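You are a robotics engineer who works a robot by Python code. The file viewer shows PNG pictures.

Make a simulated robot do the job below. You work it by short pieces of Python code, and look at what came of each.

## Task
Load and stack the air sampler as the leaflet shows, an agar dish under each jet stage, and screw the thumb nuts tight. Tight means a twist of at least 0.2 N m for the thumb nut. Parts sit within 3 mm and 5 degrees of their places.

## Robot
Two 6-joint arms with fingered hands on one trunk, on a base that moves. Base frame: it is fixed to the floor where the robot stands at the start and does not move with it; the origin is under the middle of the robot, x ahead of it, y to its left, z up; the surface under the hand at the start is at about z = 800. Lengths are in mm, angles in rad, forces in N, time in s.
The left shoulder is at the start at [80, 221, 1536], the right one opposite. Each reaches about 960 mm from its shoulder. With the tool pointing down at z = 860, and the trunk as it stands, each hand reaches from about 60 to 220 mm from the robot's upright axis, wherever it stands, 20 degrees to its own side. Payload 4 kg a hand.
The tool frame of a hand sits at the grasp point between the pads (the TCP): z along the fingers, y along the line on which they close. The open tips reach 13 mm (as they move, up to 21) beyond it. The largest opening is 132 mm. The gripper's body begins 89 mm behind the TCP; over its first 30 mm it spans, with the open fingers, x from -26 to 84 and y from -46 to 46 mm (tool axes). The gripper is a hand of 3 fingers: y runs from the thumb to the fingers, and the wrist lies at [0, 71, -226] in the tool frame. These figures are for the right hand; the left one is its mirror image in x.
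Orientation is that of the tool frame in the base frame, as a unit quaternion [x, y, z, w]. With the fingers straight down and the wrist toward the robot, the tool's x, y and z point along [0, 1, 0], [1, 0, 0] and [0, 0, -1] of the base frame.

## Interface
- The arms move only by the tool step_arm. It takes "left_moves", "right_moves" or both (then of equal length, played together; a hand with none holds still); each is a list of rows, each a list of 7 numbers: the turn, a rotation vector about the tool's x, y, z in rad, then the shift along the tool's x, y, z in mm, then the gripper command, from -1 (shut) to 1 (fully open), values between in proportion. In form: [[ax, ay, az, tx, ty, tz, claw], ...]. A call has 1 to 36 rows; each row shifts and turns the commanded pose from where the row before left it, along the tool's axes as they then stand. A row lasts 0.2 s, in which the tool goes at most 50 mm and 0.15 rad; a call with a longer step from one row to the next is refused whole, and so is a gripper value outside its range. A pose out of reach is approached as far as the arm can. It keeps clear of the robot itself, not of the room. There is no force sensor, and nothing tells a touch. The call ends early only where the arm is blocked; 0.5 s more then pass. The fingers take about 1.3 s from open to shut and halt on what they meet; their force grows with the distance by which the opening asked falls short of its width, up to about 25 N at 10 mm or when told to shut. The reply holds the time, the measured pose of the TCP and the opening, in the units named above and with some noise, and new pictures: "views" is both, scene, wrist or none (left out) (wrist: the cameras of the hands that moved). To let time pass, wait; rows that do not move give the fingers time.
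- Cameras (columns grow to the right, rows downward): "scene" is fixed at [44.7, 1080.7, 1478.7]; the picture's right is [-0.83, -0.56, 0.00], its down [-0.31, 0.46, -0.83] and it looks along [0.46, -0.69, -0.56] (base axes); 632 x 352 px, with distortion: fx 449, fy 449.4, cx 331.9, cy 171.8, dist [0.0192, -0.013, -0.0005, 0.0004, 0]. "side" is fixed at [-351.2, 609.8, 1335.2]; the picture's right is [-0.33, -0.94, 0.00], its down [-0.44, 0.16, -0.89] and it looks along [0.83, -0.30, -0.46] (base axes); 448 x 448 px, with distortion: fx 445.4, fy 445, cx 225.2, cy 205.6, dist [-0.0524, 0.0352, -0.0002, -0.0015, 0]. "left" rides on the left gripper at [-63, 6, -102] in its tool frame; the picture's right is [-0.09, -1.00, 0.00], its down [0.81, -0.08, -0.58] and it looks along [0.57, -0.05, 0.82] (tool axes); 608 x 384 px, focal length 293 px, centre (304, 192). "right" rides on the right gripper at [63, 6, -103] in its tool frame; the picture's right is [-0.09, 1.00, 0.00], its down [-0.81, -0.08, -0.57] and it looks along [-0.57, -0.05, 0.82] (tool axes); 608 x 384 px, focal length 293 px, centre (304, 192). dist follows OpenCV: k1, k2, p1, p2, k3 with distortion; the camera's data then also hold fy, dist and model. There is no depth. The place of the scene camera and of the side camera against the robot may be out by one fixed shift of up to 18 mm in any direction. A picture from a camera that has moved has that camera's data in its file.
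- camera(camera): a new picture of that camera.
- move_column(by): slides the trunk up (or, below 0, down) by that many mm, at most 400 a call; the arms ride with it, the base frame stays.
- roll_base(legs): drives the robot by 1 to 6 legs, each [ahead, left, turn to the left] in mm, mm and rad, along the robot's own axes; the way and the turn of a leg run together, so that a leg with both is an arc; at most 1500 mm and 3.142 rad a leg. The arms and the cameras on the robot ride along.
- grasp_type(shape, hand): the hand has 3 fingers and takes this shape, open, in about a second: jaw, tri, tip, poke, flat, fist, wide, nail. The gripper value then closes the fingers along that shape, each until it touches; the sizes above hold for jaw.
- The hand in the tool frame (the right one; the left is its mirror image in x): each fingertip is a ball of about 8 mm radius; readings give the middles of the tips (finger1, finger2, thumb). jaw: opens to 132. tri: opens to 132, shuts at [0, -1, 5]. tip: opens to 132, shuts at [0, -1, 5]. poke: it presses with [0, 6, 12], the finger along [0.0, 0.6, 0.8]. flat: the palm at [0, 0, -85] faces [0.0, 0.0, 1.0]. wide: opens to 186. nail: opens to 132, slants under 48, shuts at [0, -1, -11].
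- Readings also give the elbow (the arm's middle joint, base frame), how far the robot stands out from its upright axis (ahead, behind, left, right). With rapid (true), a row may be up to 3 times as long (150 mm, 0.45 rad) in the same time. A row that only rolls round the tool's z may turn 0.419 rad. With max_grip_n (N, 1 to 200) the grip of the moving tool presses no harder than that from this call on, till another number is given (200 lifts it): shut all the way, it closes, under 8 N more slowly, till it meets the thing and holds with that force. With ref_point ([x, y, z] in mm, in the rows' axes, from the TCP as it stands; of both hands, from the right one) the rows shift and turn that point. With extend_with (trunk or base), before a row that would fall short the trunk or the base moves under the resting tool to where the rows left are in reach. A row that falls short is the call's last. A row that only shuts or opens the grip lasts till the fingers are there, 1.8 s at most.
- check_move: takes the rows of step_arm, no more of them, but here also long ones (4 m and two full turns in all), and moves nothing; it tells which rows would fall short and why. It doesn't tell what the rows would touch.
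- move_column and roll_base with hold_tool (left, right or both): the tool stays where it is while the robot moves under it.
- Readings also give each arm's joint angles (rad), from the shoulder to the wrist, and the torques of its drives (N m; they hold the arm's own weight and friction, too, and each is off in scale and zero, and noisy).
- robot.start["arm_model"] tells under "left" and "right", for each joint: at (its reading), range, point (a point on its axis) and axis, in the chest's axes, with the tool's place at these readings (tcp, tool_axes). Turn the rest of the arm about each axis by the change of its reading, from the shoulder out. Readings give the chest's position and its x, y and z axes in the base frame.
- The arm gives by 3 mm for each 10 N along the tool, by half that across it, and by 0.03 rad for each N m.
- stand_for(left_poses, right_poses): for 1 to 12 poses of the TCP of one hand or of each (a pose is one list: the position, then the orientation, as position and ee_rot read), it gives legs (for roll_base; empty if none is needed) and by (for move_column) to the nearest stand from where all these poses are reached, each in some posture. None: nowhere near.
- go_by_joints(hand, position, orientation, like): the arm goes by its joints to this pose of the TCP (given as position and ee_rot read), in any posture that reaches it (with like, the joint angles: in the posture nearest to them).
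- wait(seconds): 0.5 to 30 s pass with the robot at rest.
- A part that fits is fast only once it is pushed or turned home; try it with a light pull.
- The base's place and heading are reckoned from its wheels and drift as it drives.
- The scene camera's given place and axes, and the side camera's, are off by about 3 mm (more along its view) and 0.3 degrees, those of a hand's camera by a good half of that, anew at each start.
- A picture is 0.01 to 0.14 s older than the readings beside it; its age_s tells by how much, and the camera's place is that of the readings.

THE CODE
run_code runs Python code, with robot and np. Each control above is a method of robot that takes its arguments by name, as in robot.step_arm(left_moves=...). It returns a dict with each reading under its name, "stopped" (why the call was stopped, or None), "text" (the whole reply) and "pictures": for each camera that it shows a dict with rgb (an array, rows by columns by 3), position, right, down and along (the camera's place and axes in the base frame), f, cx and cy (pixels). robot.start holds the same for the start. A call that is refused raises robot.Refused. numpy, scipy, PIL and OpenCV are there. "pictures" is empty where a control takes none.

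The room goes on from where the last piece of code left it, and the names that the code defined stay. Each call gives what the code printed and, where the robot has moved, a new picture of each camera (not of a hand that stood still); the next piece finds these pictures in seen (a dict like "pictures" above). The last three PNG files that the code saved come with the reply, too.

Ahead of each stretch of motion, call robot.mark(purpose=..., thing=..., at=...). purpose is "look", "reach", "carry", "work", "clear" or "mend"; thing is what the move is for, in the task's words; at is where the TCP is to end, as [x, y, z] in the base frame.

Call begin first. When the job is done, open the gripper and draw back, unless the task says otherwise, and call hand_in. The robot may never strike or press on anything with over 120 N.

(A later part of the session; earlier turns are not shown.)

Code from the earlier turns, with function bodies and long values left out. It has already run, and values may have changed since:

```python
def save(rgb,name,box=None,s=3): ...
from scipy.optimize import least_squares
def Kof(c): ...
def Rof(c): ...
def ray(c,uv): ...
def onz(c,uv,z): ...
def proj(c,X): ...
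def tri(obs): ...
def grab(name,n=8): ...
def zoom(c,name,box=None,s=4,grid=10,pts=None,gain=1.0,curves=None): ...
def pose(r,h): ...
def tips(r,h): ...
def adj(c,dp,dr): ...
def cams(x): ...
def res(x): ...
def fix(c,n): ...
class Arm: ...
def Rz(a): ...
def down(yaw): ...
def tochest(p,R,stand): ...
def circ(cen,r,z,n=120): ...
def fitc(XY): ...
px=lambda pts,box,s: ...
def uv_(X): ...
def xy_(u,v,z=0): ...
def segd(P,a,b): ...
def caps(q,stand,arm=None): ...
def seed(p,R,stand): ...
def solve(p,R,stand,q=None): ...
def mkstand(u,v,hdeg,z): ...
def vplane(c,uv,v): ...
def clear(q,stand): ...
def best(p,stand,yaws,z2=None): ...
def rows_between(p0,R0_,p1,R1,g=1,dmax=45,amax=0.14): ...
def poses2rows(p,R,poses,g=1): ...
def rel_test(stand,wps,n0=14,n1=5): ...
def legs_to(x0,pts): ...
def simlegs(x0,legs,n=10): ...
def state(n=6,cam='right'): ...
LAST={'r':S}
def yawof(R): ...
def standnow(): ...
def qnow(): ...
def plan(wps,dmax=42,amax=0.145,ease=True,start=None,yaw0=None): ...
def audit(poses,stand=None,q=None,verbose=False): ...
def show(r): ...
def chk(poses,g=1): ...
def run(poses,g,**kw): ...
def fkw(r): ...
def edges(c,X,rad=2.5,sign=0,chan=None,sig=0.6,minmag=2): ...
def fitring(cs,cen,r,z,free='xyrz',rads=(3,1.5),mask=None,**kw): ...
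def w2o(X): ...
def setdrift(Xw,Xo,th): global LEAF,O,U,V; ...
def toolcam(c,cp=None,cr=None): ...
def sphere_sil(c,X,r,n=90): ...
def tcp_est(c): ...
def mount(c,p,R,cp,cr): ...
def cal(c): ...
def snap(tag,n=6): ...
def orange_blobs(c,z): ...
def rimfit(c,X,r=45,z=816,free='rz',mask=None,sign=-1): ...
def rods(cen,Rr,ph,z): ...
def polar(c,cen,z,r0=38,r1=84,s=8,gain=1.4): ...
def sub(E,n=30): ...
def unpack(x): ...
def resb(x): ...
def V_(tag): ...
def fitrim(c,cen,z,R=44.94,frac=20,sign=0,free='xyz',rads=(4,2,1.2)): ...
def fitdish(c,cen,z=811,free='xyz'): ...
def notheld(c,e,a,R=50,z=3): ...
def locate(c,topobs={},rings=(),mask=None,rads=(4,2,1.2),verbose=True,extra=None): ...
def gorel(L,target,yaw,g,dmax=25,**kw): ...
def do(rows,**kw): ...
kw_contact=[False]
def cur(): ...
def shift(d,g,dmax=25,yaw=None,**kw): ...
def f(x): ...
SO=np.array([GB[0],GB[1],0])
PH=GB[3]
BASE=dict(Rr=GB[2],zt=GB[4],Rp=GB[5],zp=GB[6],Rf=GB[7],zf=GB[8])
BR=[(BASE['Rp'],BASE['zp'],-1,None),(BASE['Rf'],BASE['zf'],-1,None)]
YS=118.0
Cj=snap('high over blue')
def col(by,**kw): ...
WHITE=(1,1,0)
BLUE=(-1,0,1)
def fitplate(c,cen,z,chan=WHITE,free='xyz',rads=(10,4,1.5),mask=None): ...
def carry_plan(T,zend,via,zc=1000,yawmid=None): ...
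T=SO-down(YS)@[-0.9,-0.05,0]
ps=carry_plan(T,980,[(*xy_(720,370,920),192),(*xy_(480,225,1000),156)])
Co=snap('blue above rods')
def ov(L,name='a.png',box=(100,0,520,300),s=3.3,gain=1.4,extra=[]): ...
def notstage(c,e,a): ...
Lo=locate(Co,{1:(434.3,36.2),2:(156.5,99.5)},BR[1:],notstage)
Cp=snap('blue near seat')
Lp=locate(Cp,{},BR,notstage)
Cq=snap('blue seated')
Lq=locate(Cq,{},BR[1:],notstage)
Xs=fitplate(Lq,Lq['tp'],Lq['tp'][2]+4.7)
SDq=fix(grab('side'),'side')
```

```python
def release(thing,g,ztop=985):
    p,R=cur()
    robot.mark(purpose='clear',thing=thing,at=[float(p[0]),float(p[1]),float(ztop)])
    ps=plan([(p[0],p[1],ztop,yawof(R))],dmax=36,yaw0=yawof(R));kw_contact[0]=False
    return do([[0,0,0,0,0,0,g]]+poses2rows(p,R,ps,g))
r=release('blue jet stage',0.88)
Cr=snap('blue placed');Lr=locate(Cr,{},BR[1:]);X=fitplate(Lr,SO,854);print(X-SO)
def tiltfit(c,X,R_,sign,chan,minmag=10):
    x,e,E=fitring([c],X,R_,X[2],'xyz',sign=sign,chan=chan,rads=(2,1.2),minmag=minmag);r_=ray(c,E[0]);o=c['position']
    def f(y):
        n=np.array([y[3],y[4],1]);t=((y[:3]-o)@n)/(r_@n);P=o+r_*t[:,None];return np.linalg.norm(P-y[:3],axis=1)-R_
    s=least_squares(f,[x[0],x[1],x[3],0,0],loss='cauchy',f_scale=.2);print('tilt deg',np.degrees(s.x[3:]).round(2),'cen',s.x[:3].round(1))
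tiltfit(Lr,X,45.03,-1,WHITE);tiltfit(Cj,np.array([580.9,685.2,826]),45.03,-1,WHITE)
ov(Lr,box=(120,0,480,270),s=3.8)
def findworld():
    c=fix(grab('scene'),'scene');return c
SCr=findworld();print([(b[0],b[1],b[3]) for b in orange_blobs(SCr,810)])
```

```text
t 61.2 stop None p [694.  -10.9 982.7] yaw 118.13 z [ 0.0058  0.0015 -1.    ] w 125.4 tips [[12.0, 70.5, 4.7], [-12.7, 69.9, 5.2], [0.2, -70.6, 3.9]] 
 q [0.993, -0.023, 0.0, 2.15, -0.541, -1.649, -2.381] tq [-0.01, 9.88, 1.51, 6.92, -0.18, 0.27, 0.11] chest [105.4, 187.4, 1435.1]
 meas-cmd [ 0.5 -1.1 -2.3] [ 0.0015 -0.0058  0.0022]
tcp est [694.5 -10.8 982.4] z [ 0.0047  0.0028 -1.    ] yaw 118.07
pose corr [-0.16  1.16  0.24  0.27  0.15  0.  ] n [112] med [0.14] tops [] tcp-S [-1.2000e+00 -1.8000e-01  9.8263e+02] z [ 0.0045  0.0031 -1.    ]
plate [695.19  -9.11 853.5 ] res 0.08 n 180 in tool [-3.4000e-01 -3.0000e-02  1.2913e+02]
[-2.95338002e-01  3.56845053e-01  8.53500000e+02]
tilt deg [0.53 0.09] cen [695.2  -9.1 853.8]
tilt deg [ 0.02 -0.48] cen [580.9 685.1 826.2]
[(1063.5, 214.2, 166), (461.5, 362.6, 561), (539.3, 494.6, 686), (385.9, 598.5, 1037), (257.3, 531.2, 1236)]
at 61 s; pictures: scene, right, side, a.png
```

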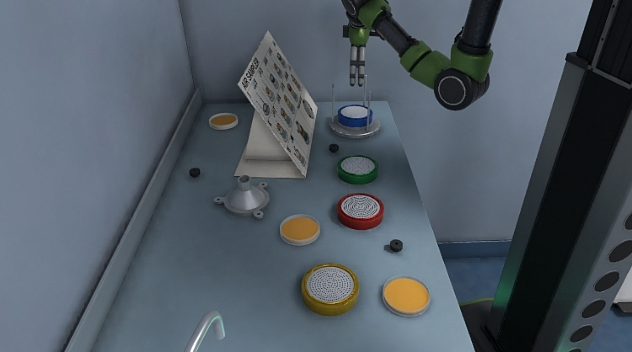

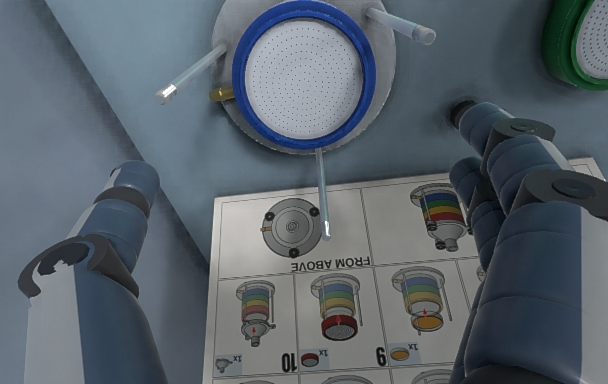

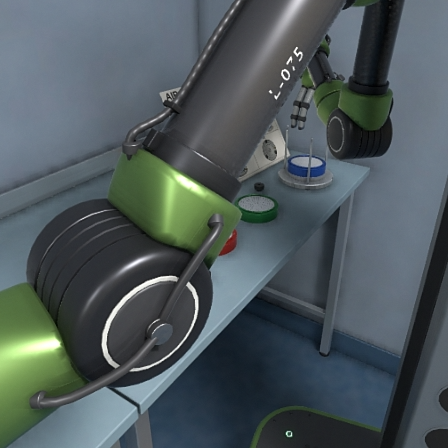

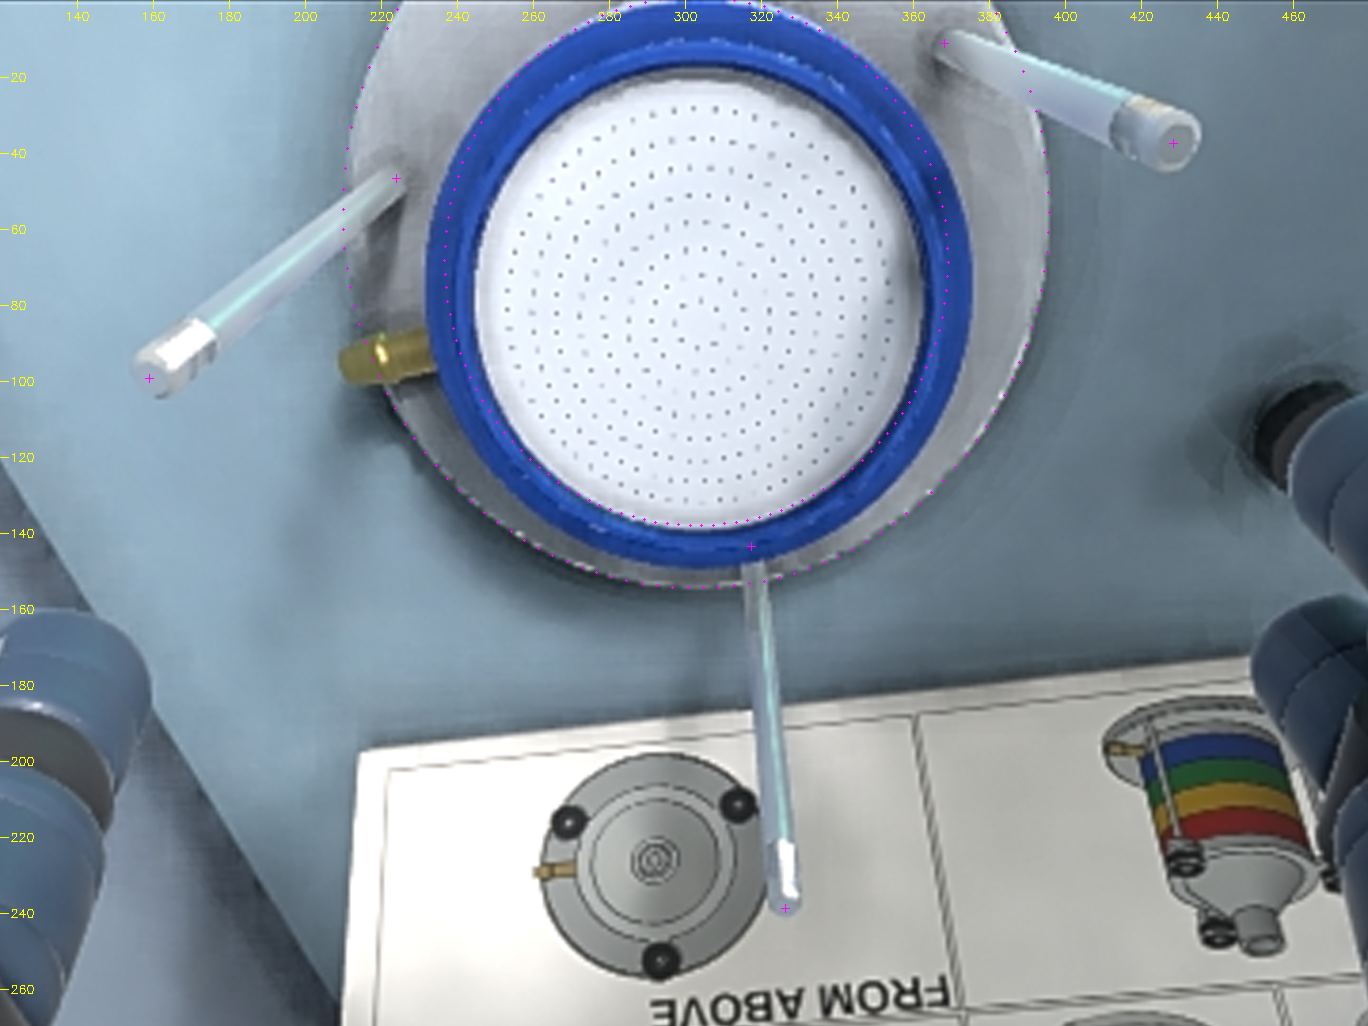

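```python
setdrift((699.68,-0.57),SO,-0.0235)
def reach_plan(X,yaw,zend,via,zpre=45):
    p,R=cur();y0=yawof(R)%360;pre=np.array(via[-1][:3]) if via else p
    a=X[:2]+(pre[:2]-X[:2])/np.linalg.norm(pre[:2]-X[:2])*22
    return plan(via+[(*a,zend+zpre,yaw-1.5),(X[0],X[1],zend,yaw)],dmax=46,yaw0=y0)
D2=w2o([538.2,496,810]);ps=reach_plan(D2,178,840,[(*xy_(310,160,990),130),(*xy_(520,235,950),157)]);audit(ps);chk(ps)
robot.mark(purpose='reach',thing='agar dish',at=[float(D2[0]),float(D2[1]),818.0])
r=run(ps,0.66)
Cs=snap('over dish2');print(orange_blobs(Cs,810));X=fitdish(Cs,D2,810.2)
```

```text
n 14 margin 0.22 leaflet 61 wall 137 ikerr 0.000 q_end [-0.36  0.11  1.56 -0.66 -1.44 -1.89]
every row is in reach
t 64.5 stop None p [546.9 491.2 839.4] yaw 178.06 z [-0.0014  0.0014 -1.    ] w 109.7 tips [[11.8, 62.7, 5.4], [-11.7, 61.8, 4.8], [-0.1, -63.7, 4.4]] 
 q [-0.353, 0.101, 0.0, 1.576, -0.656, -1.436, -1.897] tq [0.06, 12.34, 1.04, 6.25, -0.32, 0.11, 0.1] chest [104.4, 189.0, 1436.8]
 meas-cmd [ 1.2  0.4 -0.6] [0.0014 0.0014 0.001 ]
tcp est [545.9 491.  838.9] z [-0.0015  0.0019 -1.    ] yaw 178.06
[(547.3, 489.6, 42.0, 22167), (438.7, 617.6, 26.0, 331)]
agar [547.29 490.29 809.17] res 0.06 n 159 in tool [ 0.74 -1.44 29.73]
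at 64 s; pictures: scene, right, side
```

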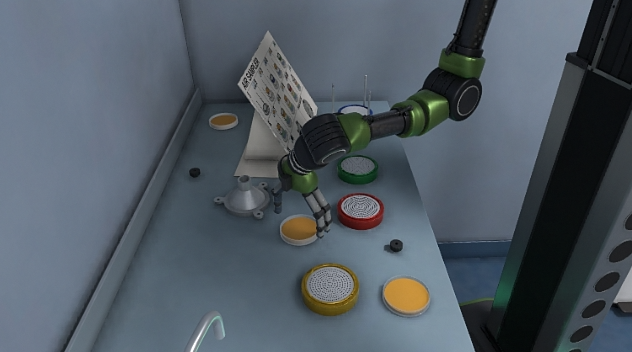

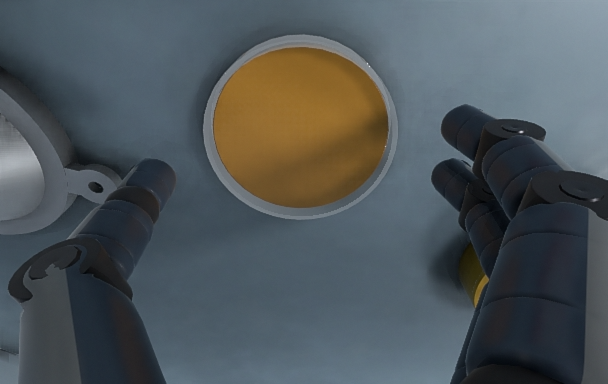

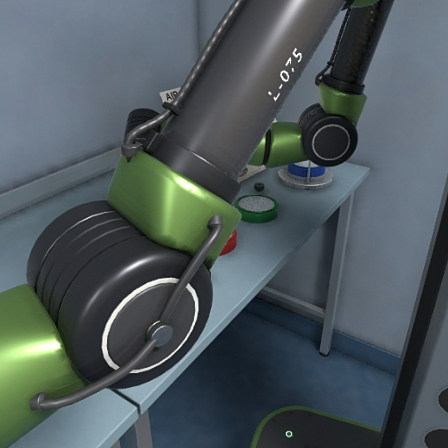

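```python
def intool(c,X): return c['tR'].T@(X-c['tp'])
def grasp(c,X,want,g,force,fit,tag):
    d=intool(c,X)-np.array(want);kw_contact[0]=False
    do([[0,0,0,float(d[0]*.8),float(d[1]*.8),float(d[2]*.58),g],[0,0,0,float(d[0]*.2),float(d[1]*.2),float(d[2]*.42),g]])
    c=snap(tag+' down');X=fit(c,X,X[2]);e=intool(c,X)-want
    col_=c['rgb'][140:150,300:310].mean((0,1));print('centre colour',col_.round())
    assert np.hypot(e[0],e[1])<3.5 and abs(e[2])<2.5,e
    if fit is fitdish: assert col_[0]-col_[2]>30
    do([[0,0,0,0,0,0,-1]],max_grip_n=force)
    c=snap(tag+' gripped');X=fit(c,X,X[2]);return c,intool(c,X)
Ct,H=grasp(Cs,X,[-0.8,0,8.3],0.66,10,fitdish,'dish2')
assert 79<LAST['r']['right_width']<86
T=SO-down(YS)@[H[0]-0.3,H[1],0]
ps=carry_plan(T,975,[(*xy_(610,265,915),168),(*xy_(430,195,990),145)],zc=995);audit(ps);chk(ps,-1)
robot.mark(purpose='carry',thing='agar dish',at=[float(T[0]),float(T[1]),870.0])
r=run(ps,-1)
Cu=snap('dish2 above rods');X=fitdish(Cu,Cu['tp'],Cu['tp'][2]-8.5);ov(Cu,extra=[(55.25,852.9)])
```

```text
t 65.3 stop None p [547.3 489.4 818.5] yaw 178.06 z [-0.0028  0.0029 -1.    ] w 109.7 tips [[11.8, 62.7, 5.4], [-11.7, 61.8, 4.8], [-0.1, -63.7, 4.4]] 
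 q [-0.346, 0.099, 0.0, 1.517, -0.66, -1.386, -1.864] tq [-0.1, 11.67, 1.18, 7.05, -0.41, 0.19, 0.18] chest [104.4, 189.2, 1436.8]
 meas-cmd [-0.1  0.1  0.1] [0.0025 0.0024 0.0007]
tcp est [547.3 489.8 818.4] z [-0.0025  0.0026 -1.    ] yaw 178.02
agar [547.07 490.49 809.6 ] res 0.05 n 145 in tool [-0.7   0.23  8.8 ]
centre colour [162. 118.  53.]
t 67.3 stop None p [547.3 489.3 818.4] yaw 178.06 z [-0.0028  0.0029 -1.    ] w 81.9 tips [[11.5, 48.4, 5.5], [-11.9, 48.2, 5.0], [-0.2, -51.9, 3.9]] 
 q [-0.346, 0.099, 0.0, 1.517, -0.66, -1.384, -1.864] tq [0.13, 12.0, 1.14, 6.88, -0.5, 0.12, 0.02] chest [104.4, 189.2, 1436.7]
 meas-cmd [-0.1 -0.  -0. ] [0.0019 0.0018 0.0005]
tcp est [547.3 489.7 818.3] z [-0.0024  0.003  -1.    ] yaw 178.02
agar [548.79 490.4  810.06] res 0.05 n 148 in tool [-0.73 -1.48  8.21]
n 15 margin 0.18 leaflet 68 wall 117 ikerr 0.000 q_end [ 0.98 -0.03  2.13 -0.55 -1.63 -2.36]
every row is in reach
t 71.0 stop None p [693.5  -8.1 975.7] yaw 118.13 z [-0.001   0.0039 -1.    ] w 81.9 tips [[11.5, 48.4, 5.5], [-11.9, 48.2, 5.0], [-0.2, -51.9, 3.9]] 
 q [0.984, -0.03, 0.0, 2.138, -0.545, -1.641, -2.37] tq [0.56, 9.41, 1.27, 7.41, -0.34, 0.38, 0.17] chest [105.2, 188.1, 1435.4]
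 meas-cmd [-0.4  0.5  0.7] [0.0039 0.001  0.0022]
tcp est [692.7  -8.2 976.2] z [-0.0016  0.0037 -1.    ] yaw 118.12
agar [694.1   -9.42 967.97] res 0.07 n 143 in tool [-0.68 -1.75  8.23]
at 71 s; pictures: scene, right, side, a.png
```

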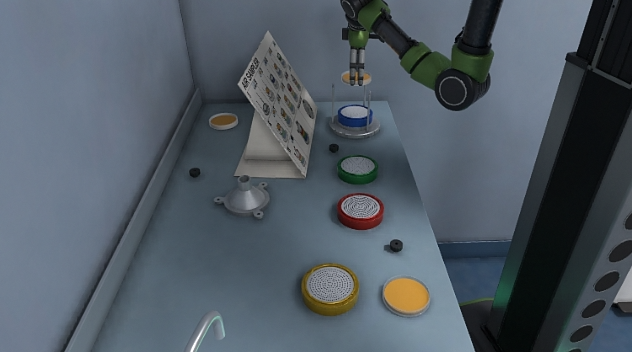

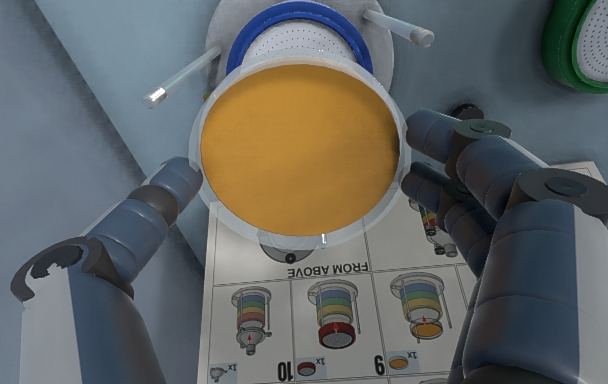

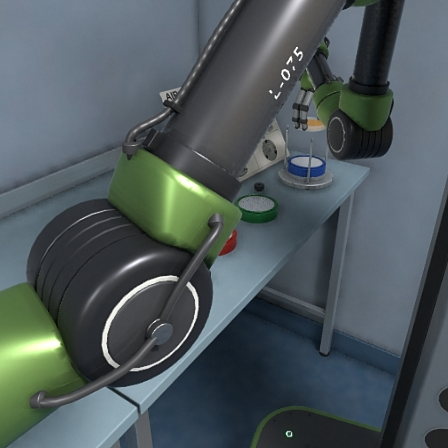

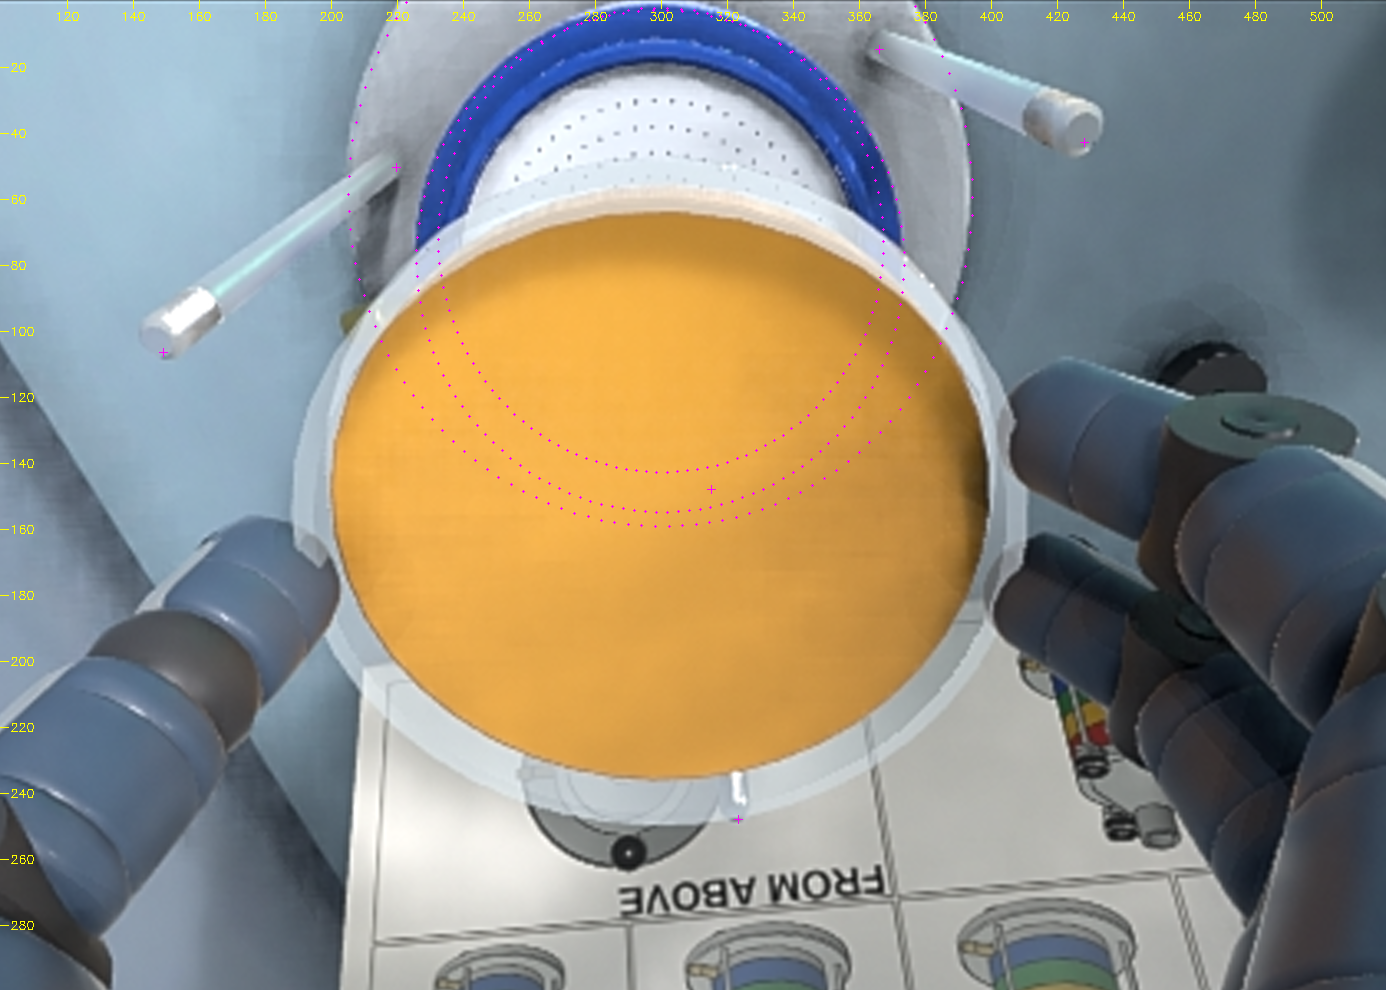

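```python
def stage_rings(zplate,chan,wchan=WHITE): return [BR[1],(55.25,zplate-0.9,-1,chan),(45.03,zplate,-1,wchan)]
RG=stage_rings(853.8,BLUE)
Lu=locate(Cu,{1:(428,39.5),2:(148.5,102.5)},RG,notheld);X=fitdish(Lu,Lu['tp'],Lu['tp'][2]-8.5)
r=shift([SO[0]-X[0],SO[1]-X[1],874-X[2]],-1,dmax=28,yaw=YS)
Cv=snap('dish2 near seat');Lv=locate(Cv,{},RG[:2],notheld);X=fitdish(Lv,Lv['tp'],Lv['tp'][2]-8.5);print(X-SO)
ov(Lv,extra=[(55.25,852.9),(45.03,853.8)])
```

```text
pose corr [1.04 0.58 0.75 1.84 0.89 3.14] n [32, 52, 46] med [0.19, 0.18, 0.04] tops [-0.3  0.  -0.   0.2] tcp-S [ -1.75   1.82 976.97] z [-0.0025  0.0056 -1.    ]
agar [695.13  -8.79 968.72] res 0.07 n 143 in tool [-0.69 -1.72  8.24]
t 72.4 stop None p [694.1  -9.  880. ] yaw 118.13 z [-0.001   0.0039 -1.    ] w 81.9 tips [[11.5, 48.4, 5.5], [-11.9, 48.2, 5.0], [-0.2, -51.9, 3.9]] 
 q [0.988, -0.103, 0.0, 1.922, -0.553, -1.391, -2.222] tq [-0.35, 7.4, 0.97, 7.33, -0.39, 0.35, 0.12] chest [105.2, 188.0, 1435.4]
 meas-cmd [-0.   0.2 -0.5] [0.0039 0.001  0.0022]
tcp est [693.7  -9.1 880. ] z [-0.002   0.0027 -1.    ] yaw 118.12
pose corr [ 0.19 -0.43  0.78  1.61  0.33 -0.  ] n [34, 62] med [0.12, 0.08] tops [] tcp-S [-1.640e+00 -4.000e-02  8.808e+02] z [-0.0023  0.0043 -1.    ]
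agar [695.28 -10.69 872.57] res 0.07 n 142 in tool [-0.71 -1.76  8.22]
[-2.05338002e-01 -1.22315495e+00  8.72570000e+02]
at 72 s; pictures: scene, right, side, a.png
```

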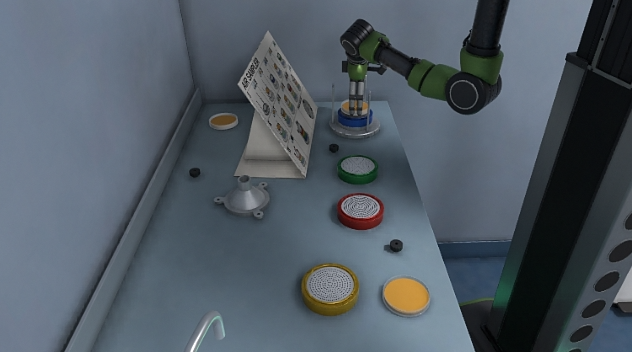

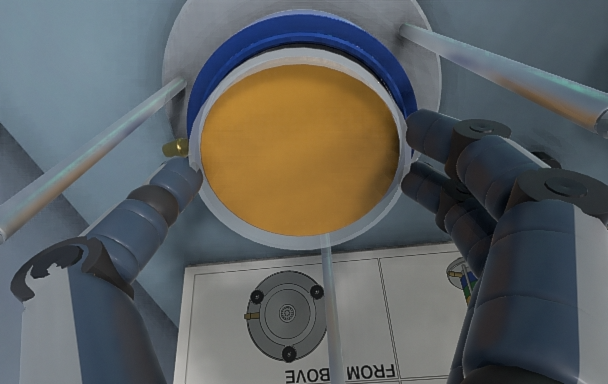

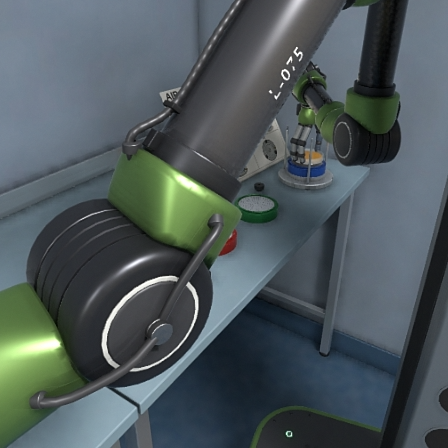

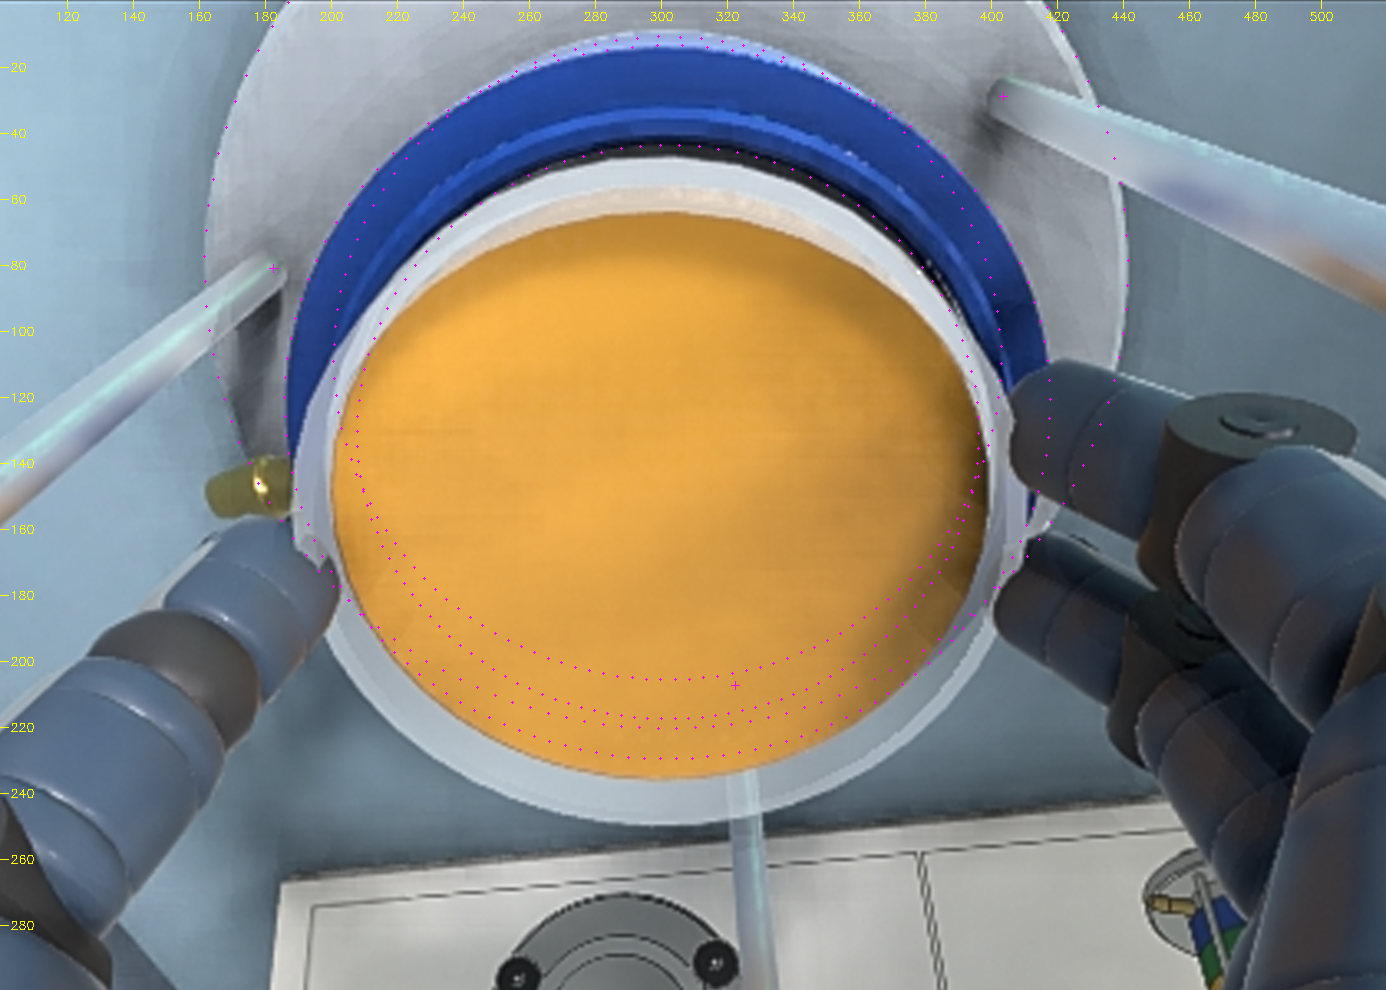

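```python
def seat(dxy,dz):
    p,R=cur();kw_contact[0]=True
    ps=[(p+[dxy[0],dxy[1],-dz*0.3],R),(p+[dxy[0],dxy[1],-dz*0.7],R),(p+[dxy[0],dxy[1],-dz],R)]
    return run(ps,-1)
r=seat(SO[:2]-X[:2],12.5)
Cw=snap('dish2 seated');Lw=locate(Cw,{},RG[:2],notheld);X=fitdish(Lw,Lw['tp'],Lw['tp'][2]-8.5);print(X-SO)
ov(Lw,extra=[(55.25,852.9)])
```

```text
t 73.3 stop None p [695.9  -6.9 869. ] yaw 118.13 z [-5.0e-04  1.9e-03 -1.0e+00] w 81.8 tips [[11.5, 48.4, 5.5], [-11.9, 48.2, 5.0], [-0.2, -51.9, 3.9]] 
 q [0.984, -0.105, 0.0, 1.89, -0.559, -1.365, -2.201] tq [-0.16, 8.42, 0.89, 6.68, -0.13, 0.2, 0.03] chest [104.9, 188.1, 1435.4]
 meas-cmd [1.6 1.  1.2] [0.001  0.0002 0.0017]
tcp est [695.2  -7.2 869.4] z [-5.0e-04  2.1e-03 -1.0e+00] yaw 118.10
pose corr [-1.01 -1.22  0.25  1.23 -0.04 -0.01] n [32, 76] med [0.11, 0.06] tops [] tcp-S [ -1.31   1.08 869.65] z [-4.0e-04  3.3e-03 -1.0e+00]
agar [695.72  -9.45 861.75] res 0.06 n 145 in tool [-0.85 -1.69  7.89]
[2.34661998e-01 1.68450526e-02 8.61750000e+02]
at 73 s; pictures: scene, right, side, a.png
```

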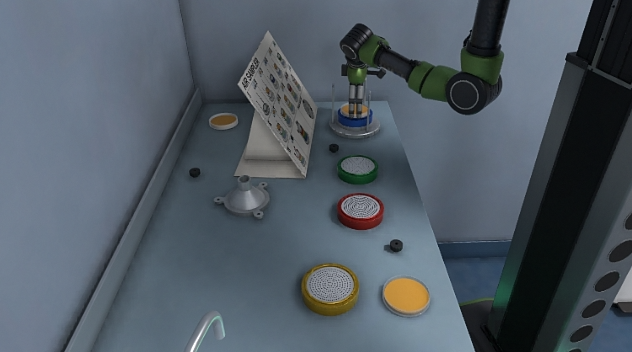

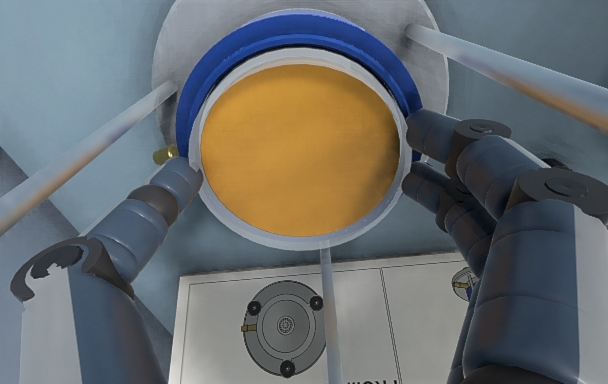

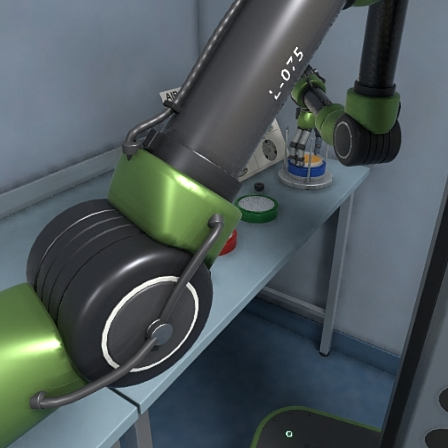

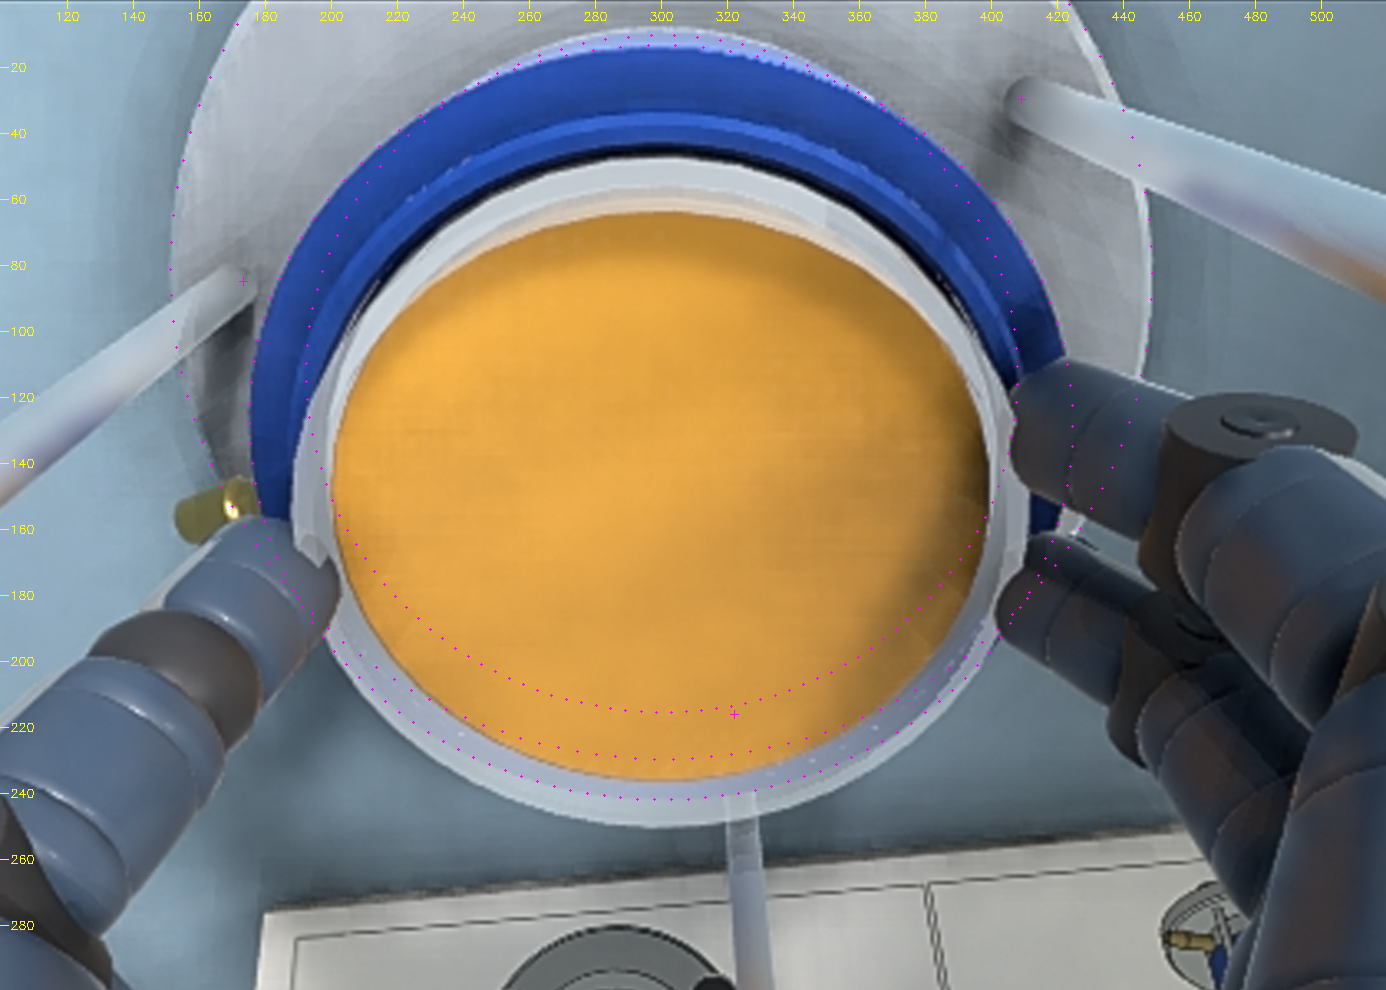

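```python
r=release('agar dish',0.6)
Cx=snap('dish2 placed');Lx=locate(Cx,{},RG[:2]);X=fitdish(Lx,SO,861.7);print(X-SO);ov(Lx,box=(120,0,480,270),s=3.8,extra=[(55.25,852.9)])
assert np.hypot(*(X-SO)[:2])<2 and abs(X[2]-861.7)<1.5
G=w2o([557.6,218.5,825.5]);ps=reach_plan(G,143,846,[(*xy_(350,148,980),133)],zpre=55);audit(ps,verbose=True);chk(ps)
```

```text
t 76.0 stop None p [694.7  -7.1 984.3] yaw 118.13 z [ 0.0015  0.0024 -1.    ] w 104.1 tips [[12.0, 60.0, 5.5], [-12.3, 61.2, 4.8], [0.6, -62.0, 4.0]] 
 q [0.984, -0.021, 0.0, 2.155, -0.548, -1.662, -2.382] tq [-0.36, 9.81, 0.91, 6.7, -0.24, 0.32, 0.08] chest [105.2, 188.0, 1435.3]
 meas-cmd [ 0.4  0.8 -0.7] [ 0.0024 -0.0015  0.0017]
tcp est [693.9  -7.  984.7] z [ 8.0e-04  2.3e-03 -1.0e+00] yaw 118.09
pose corr [-0.15 -1.17  0.59  1.85  1.33 -0.01] n [113, 166] med [0.2, 0.17] tops [] tcp-S [ -1.76   1.26 985.26] z [-5.0e-04  4.1e-03 -1.0e+00]
agar [695.84  -9.01 861.67] res 0.09 n 180 in tool [ -1.3   -2.18 123.58]
[3.54661998e-01 4.56845053e-01 8.61670000e+02]
[211. 136. 985.] 120 [ 0.93 -0.05  2.19 -0.57 -1.68 -2.37] 0.0 176 137
[252. 140. 984.] 124 [ 0.82 -0.12  2.26 -0.58 -1.69 -2.34] 0.0 181 179
[294. 144. 983.] 127 [ 0.7  -0.18  2.31 -0.61 -1.71 -2.3 ] 0.0 177 220
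[335. 147. 981.] 131 [ 0.56 -0.24  2.35 -0.63 -1.73 -2.24] 0.0 172 262
[374. 149. 969.] 136 [ 0.42 -0.29  2.36 -0.66 -1.73 -2.16] 0.0 164 302
[402. 150. 939.] 139 [ 0.31 -0.34  2.3  -0.66 -1.68 -2.06] 0.0 148 331
[425. 151. 904.] 141 [ 0.22 -0.37  2.22 -0.67 -1.62 -1.95] 0.0 130 354
[442. 152. 866.] 143 [ 0.15 -0.39  2.12 -0.68 -1.56 -1.85] 0.0 112 372
[448. 152. 846.] 143 [ 0.13 -0.39  2.06 -0.68 -1.52 -1.79] 0.0 104 378
n 9 margin 0.21 leaflet 104 wall 138 ikerr 0.000 q_end [ 0.13 -0.39  2.06 -0.68 -1.52 -1.79]
every row is in reach
at 76 s; pictures: scene, right, side, a.png
```

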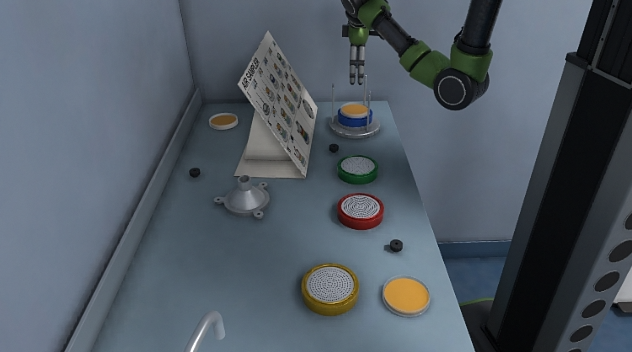

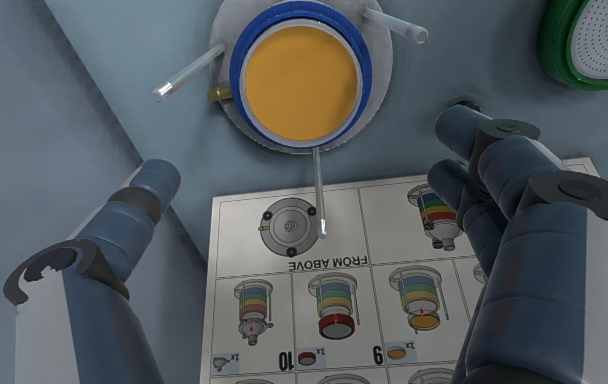

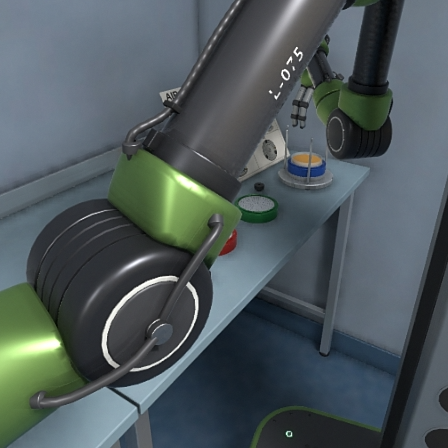

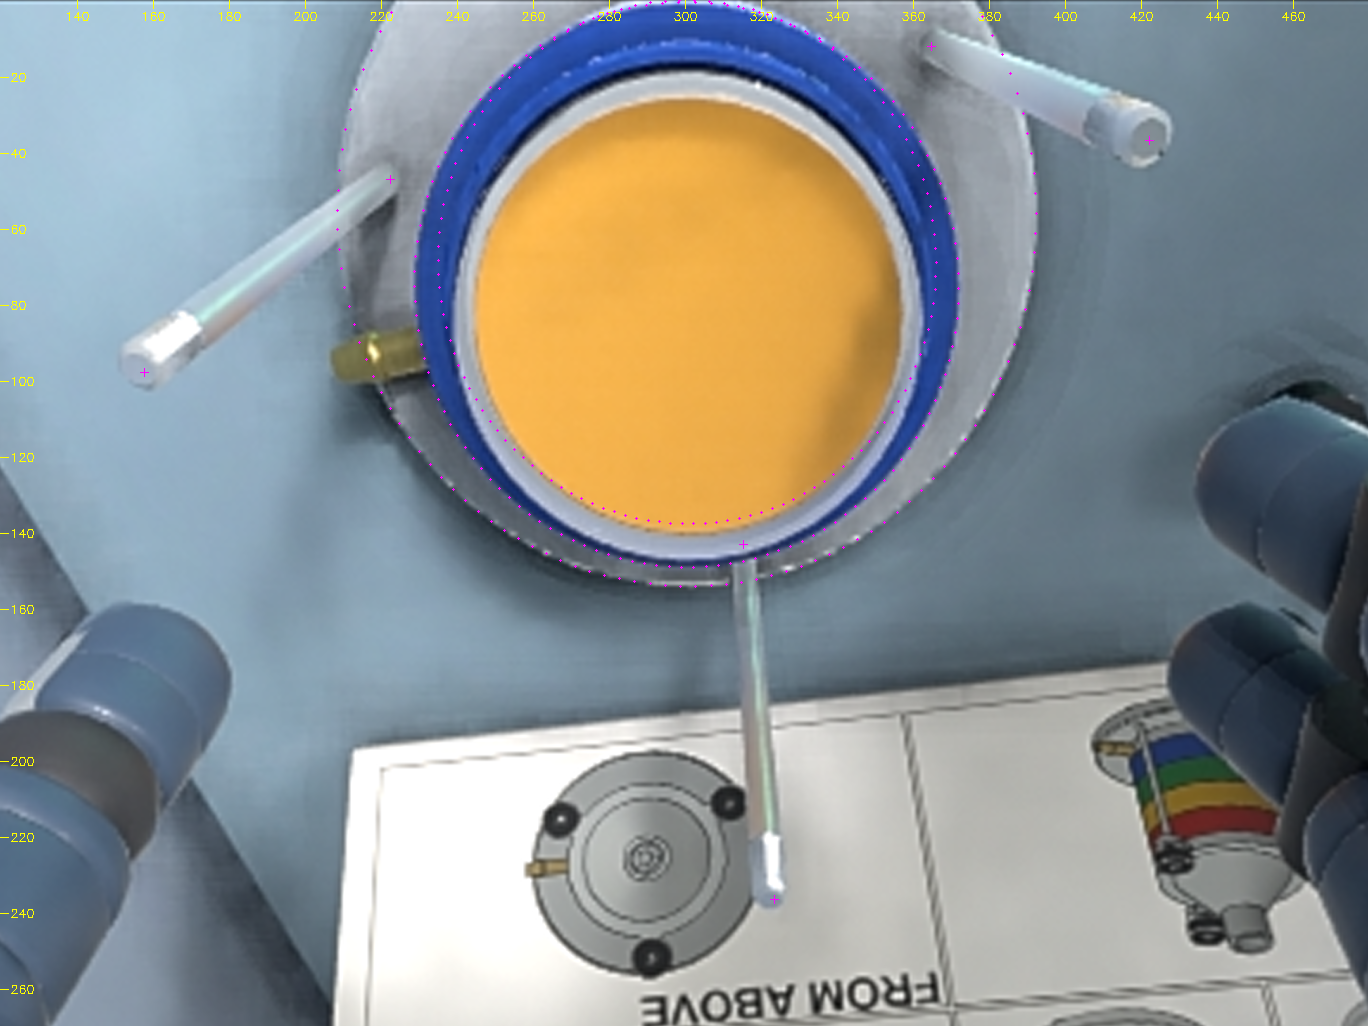

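```python
CH={'green':((-.5,1,-.5),(1,0,1)),'yellow':((.5,.5,-1),(0,0,2)),'red':((1,-.5,-.5),(0,1,1)),'blue':(BLUE,WHITE)}
robot.mark(purpose='reach',thing='green jet stage',at=[float(G[0]),float(G[1]),821.0])
r=run(ps,1)
Cy=snap('over green')
def platefit(colr): return lambda c,X,z:fitplate(c,X,z,chan=CH[colr][1],rads=(5,3,1.5))
def outerfit(c,X,z,colr,free='xyz'):
    x,e,E=fitring([c],X,55.25,z,free,sign=-1,chan=CH[colr][0],rads=(10,4,1.5),minmag=5,mask=lambda c,e,a:e[:,1]>np.percentile(e[:,1],22));print('outer',x,e,len(E[0]));return x[[0,1,3]]
Xo=outerfit(Cy,G,825,'green');X=platefit('green')(Cy,Xo,Xo[2]+0.9)
```

```text
t 78.4 stop None p [560.9 212.8 844.7] yaw 142.72 z [ 0.0026 -0.0098 -0.9999] w 132.0 tips [[11.8, 74.1, 4.4], [-11.5, 73.8, 5.8], [0.5, -75.3, 4.0]] 
 q [0.133, -0.386, 0.0, 2.054, -0.686, -1.518, -1.792] tq [0.62, 3.71, 0.94, 7.44, -0.27, 0.29, 0.09] chest [104.7, 188.8, 1436.0]
 meas-cmd [ 2.3 -0.1 -1.3] [-0.0098 -0.0027 -0.0049]
tcp est [559.8 212.2 844.9] z [ 0.0025 -0.0083 -1.    ] yaw 142.70
outer [557.87 212.37  55.25 824.78] 0.07 140
plate [557.71 212.28 825.8 ] res 0.04 n 180 in tool [ 1.08  1.83 19.11]
at 78 s; pictures: scene, right, side
```

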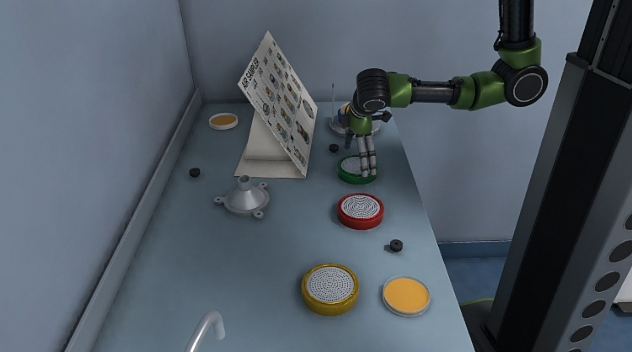

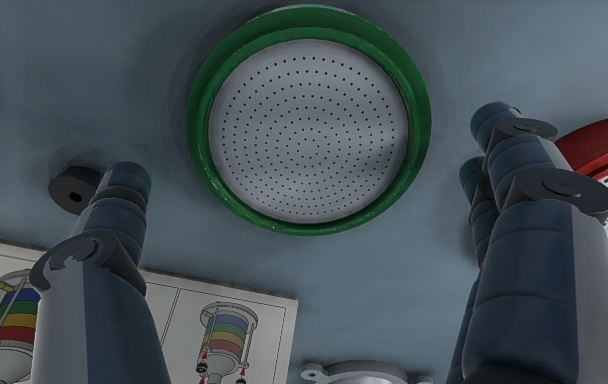

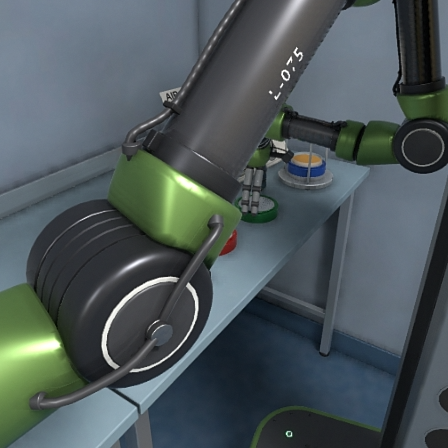

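```python
Cz,H=grasp(Cy,X,[-0.9,0,-4.8],1,20,platefit('green'),'green')
assert 100<LAST['r']['right_width']<108
T=SO-down(YS)@[H[0]-0.4,H[1],0]
ps=carry_plan(T,980,[(*xy_(420,158,935),139),(*xy_(345,158,992),131)],zc=996);audit(ps,verbose=True);chk(ps,-1)
```

```text
t 79.2 stop None p [556.5 211.  820.4] yaw 142.72 z [ 0.0036 -0.0072 -1.    ] w 132.0 tips [[11.8, 74.1, 4.4], [-11.5, 73.8, 5.8], [0.5, -75.3, 4.0]] 
 q [0.127, -0.389, 0.0, 1.988, -0.689, -1.466, -1.744] tq [0.37, 2.66, 1.39, 6.89, -0.41, 0.2, 0.1] chest [104.7, 188.8, 1436.0]
 meas-cmd [-0.  -1.3 -1.4] [-0.0047 -0.0029 -0.0037]
tcp est [556.1 211.4 820.5] z [ 0.002  -0.0076 -1.    ] yaw 142.68
plate [556.88 211.99 825.48] res 0.05 n 180 in tool [-0.88 -0.27 -5.03]
centre colour [ 91.  99. 108.]
t 81.1 stop None p [556.5 210.9 820.5] yaw 142.72 z [ 0.0027 -0.0054 -1.    ] w 106.0 tips [[11.6, 60.1, 6.1], [-11.8, 61.4, 5.8], [0.1, -59.5, 4.9]] 
 q [0.129, -0.391, 0.0, 1.988, -0.689, -1.466, -1.744] tq [0.16, 2.84, 1.21, 6.95, -0.35, 0.15, 0.11] chest [104.8, 188.6, 1436.0]
 meas-cmd [-0.  -1.1 -0.9] [-0.0017 -0.0013 -0.0027]
tcp est [556.2 211.3 820.6] z [ 0.0012 -0.0062 -1.    ] yaw 142.67
plate [556.41 212.6  825.6 ] res 0.04 n 180 in tool [-1.15  0.57 -5.05]
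[449. 150. 842.] 143 [ 0.13 -0.39  2.05 -0.69 -1.51 -1.78] 0.0 105 378
[443. 152. 884.] 142 [ 0.15 -0.38  2.16 -0.68 -1.6  -1.87] 0.0 121 372
[427. 156. 923.] 140 [ 0.21 -0.34  2.25 -0.68 -1.68 -1.97] 0.0 136 356
[403. 160. 957.] 137 [ 0.31 -0.29  2.32 -0.68 -1.75 -2.07] 0.0 150 331
[370. 159. 984.] 134 [ 0.43 -0.23  2.35 -0.67 -1.79 -2.18] 0.0 164 297
[329. 156. 993.] 129 [ 0.57 -0.18  2.34 -0.65 -1.79 -2.25] 0.0 172 256
[288. 150. 995.] 125 [ 0.71 -0.14  2.31 -0.63 -1.77 -2.29] 0.0 180 214
[246. 142. 996.] 120 [ 0.83 -0.08  2.26 -0.61 -1.74 -2.33] 0.0 180 173
[205. 135. 991.] 118 [ 0.94 -0.03  2.19 -0.57 -1.69 -2.37] 0.0 178 132
[187. 132. 980.] 118 [ 0.98 -0.02  2.14 -0.55 -1.65 -2.37] 0.0 173 115
n 10 margin 0.21 leaflet 106 wall 115 ikerr 0.000 q_end [ 0.98 -0.02  2.14 -0.55 -1.65 -2.37]
every row is in reach
at 81 s; pictures: scene, right, side
```

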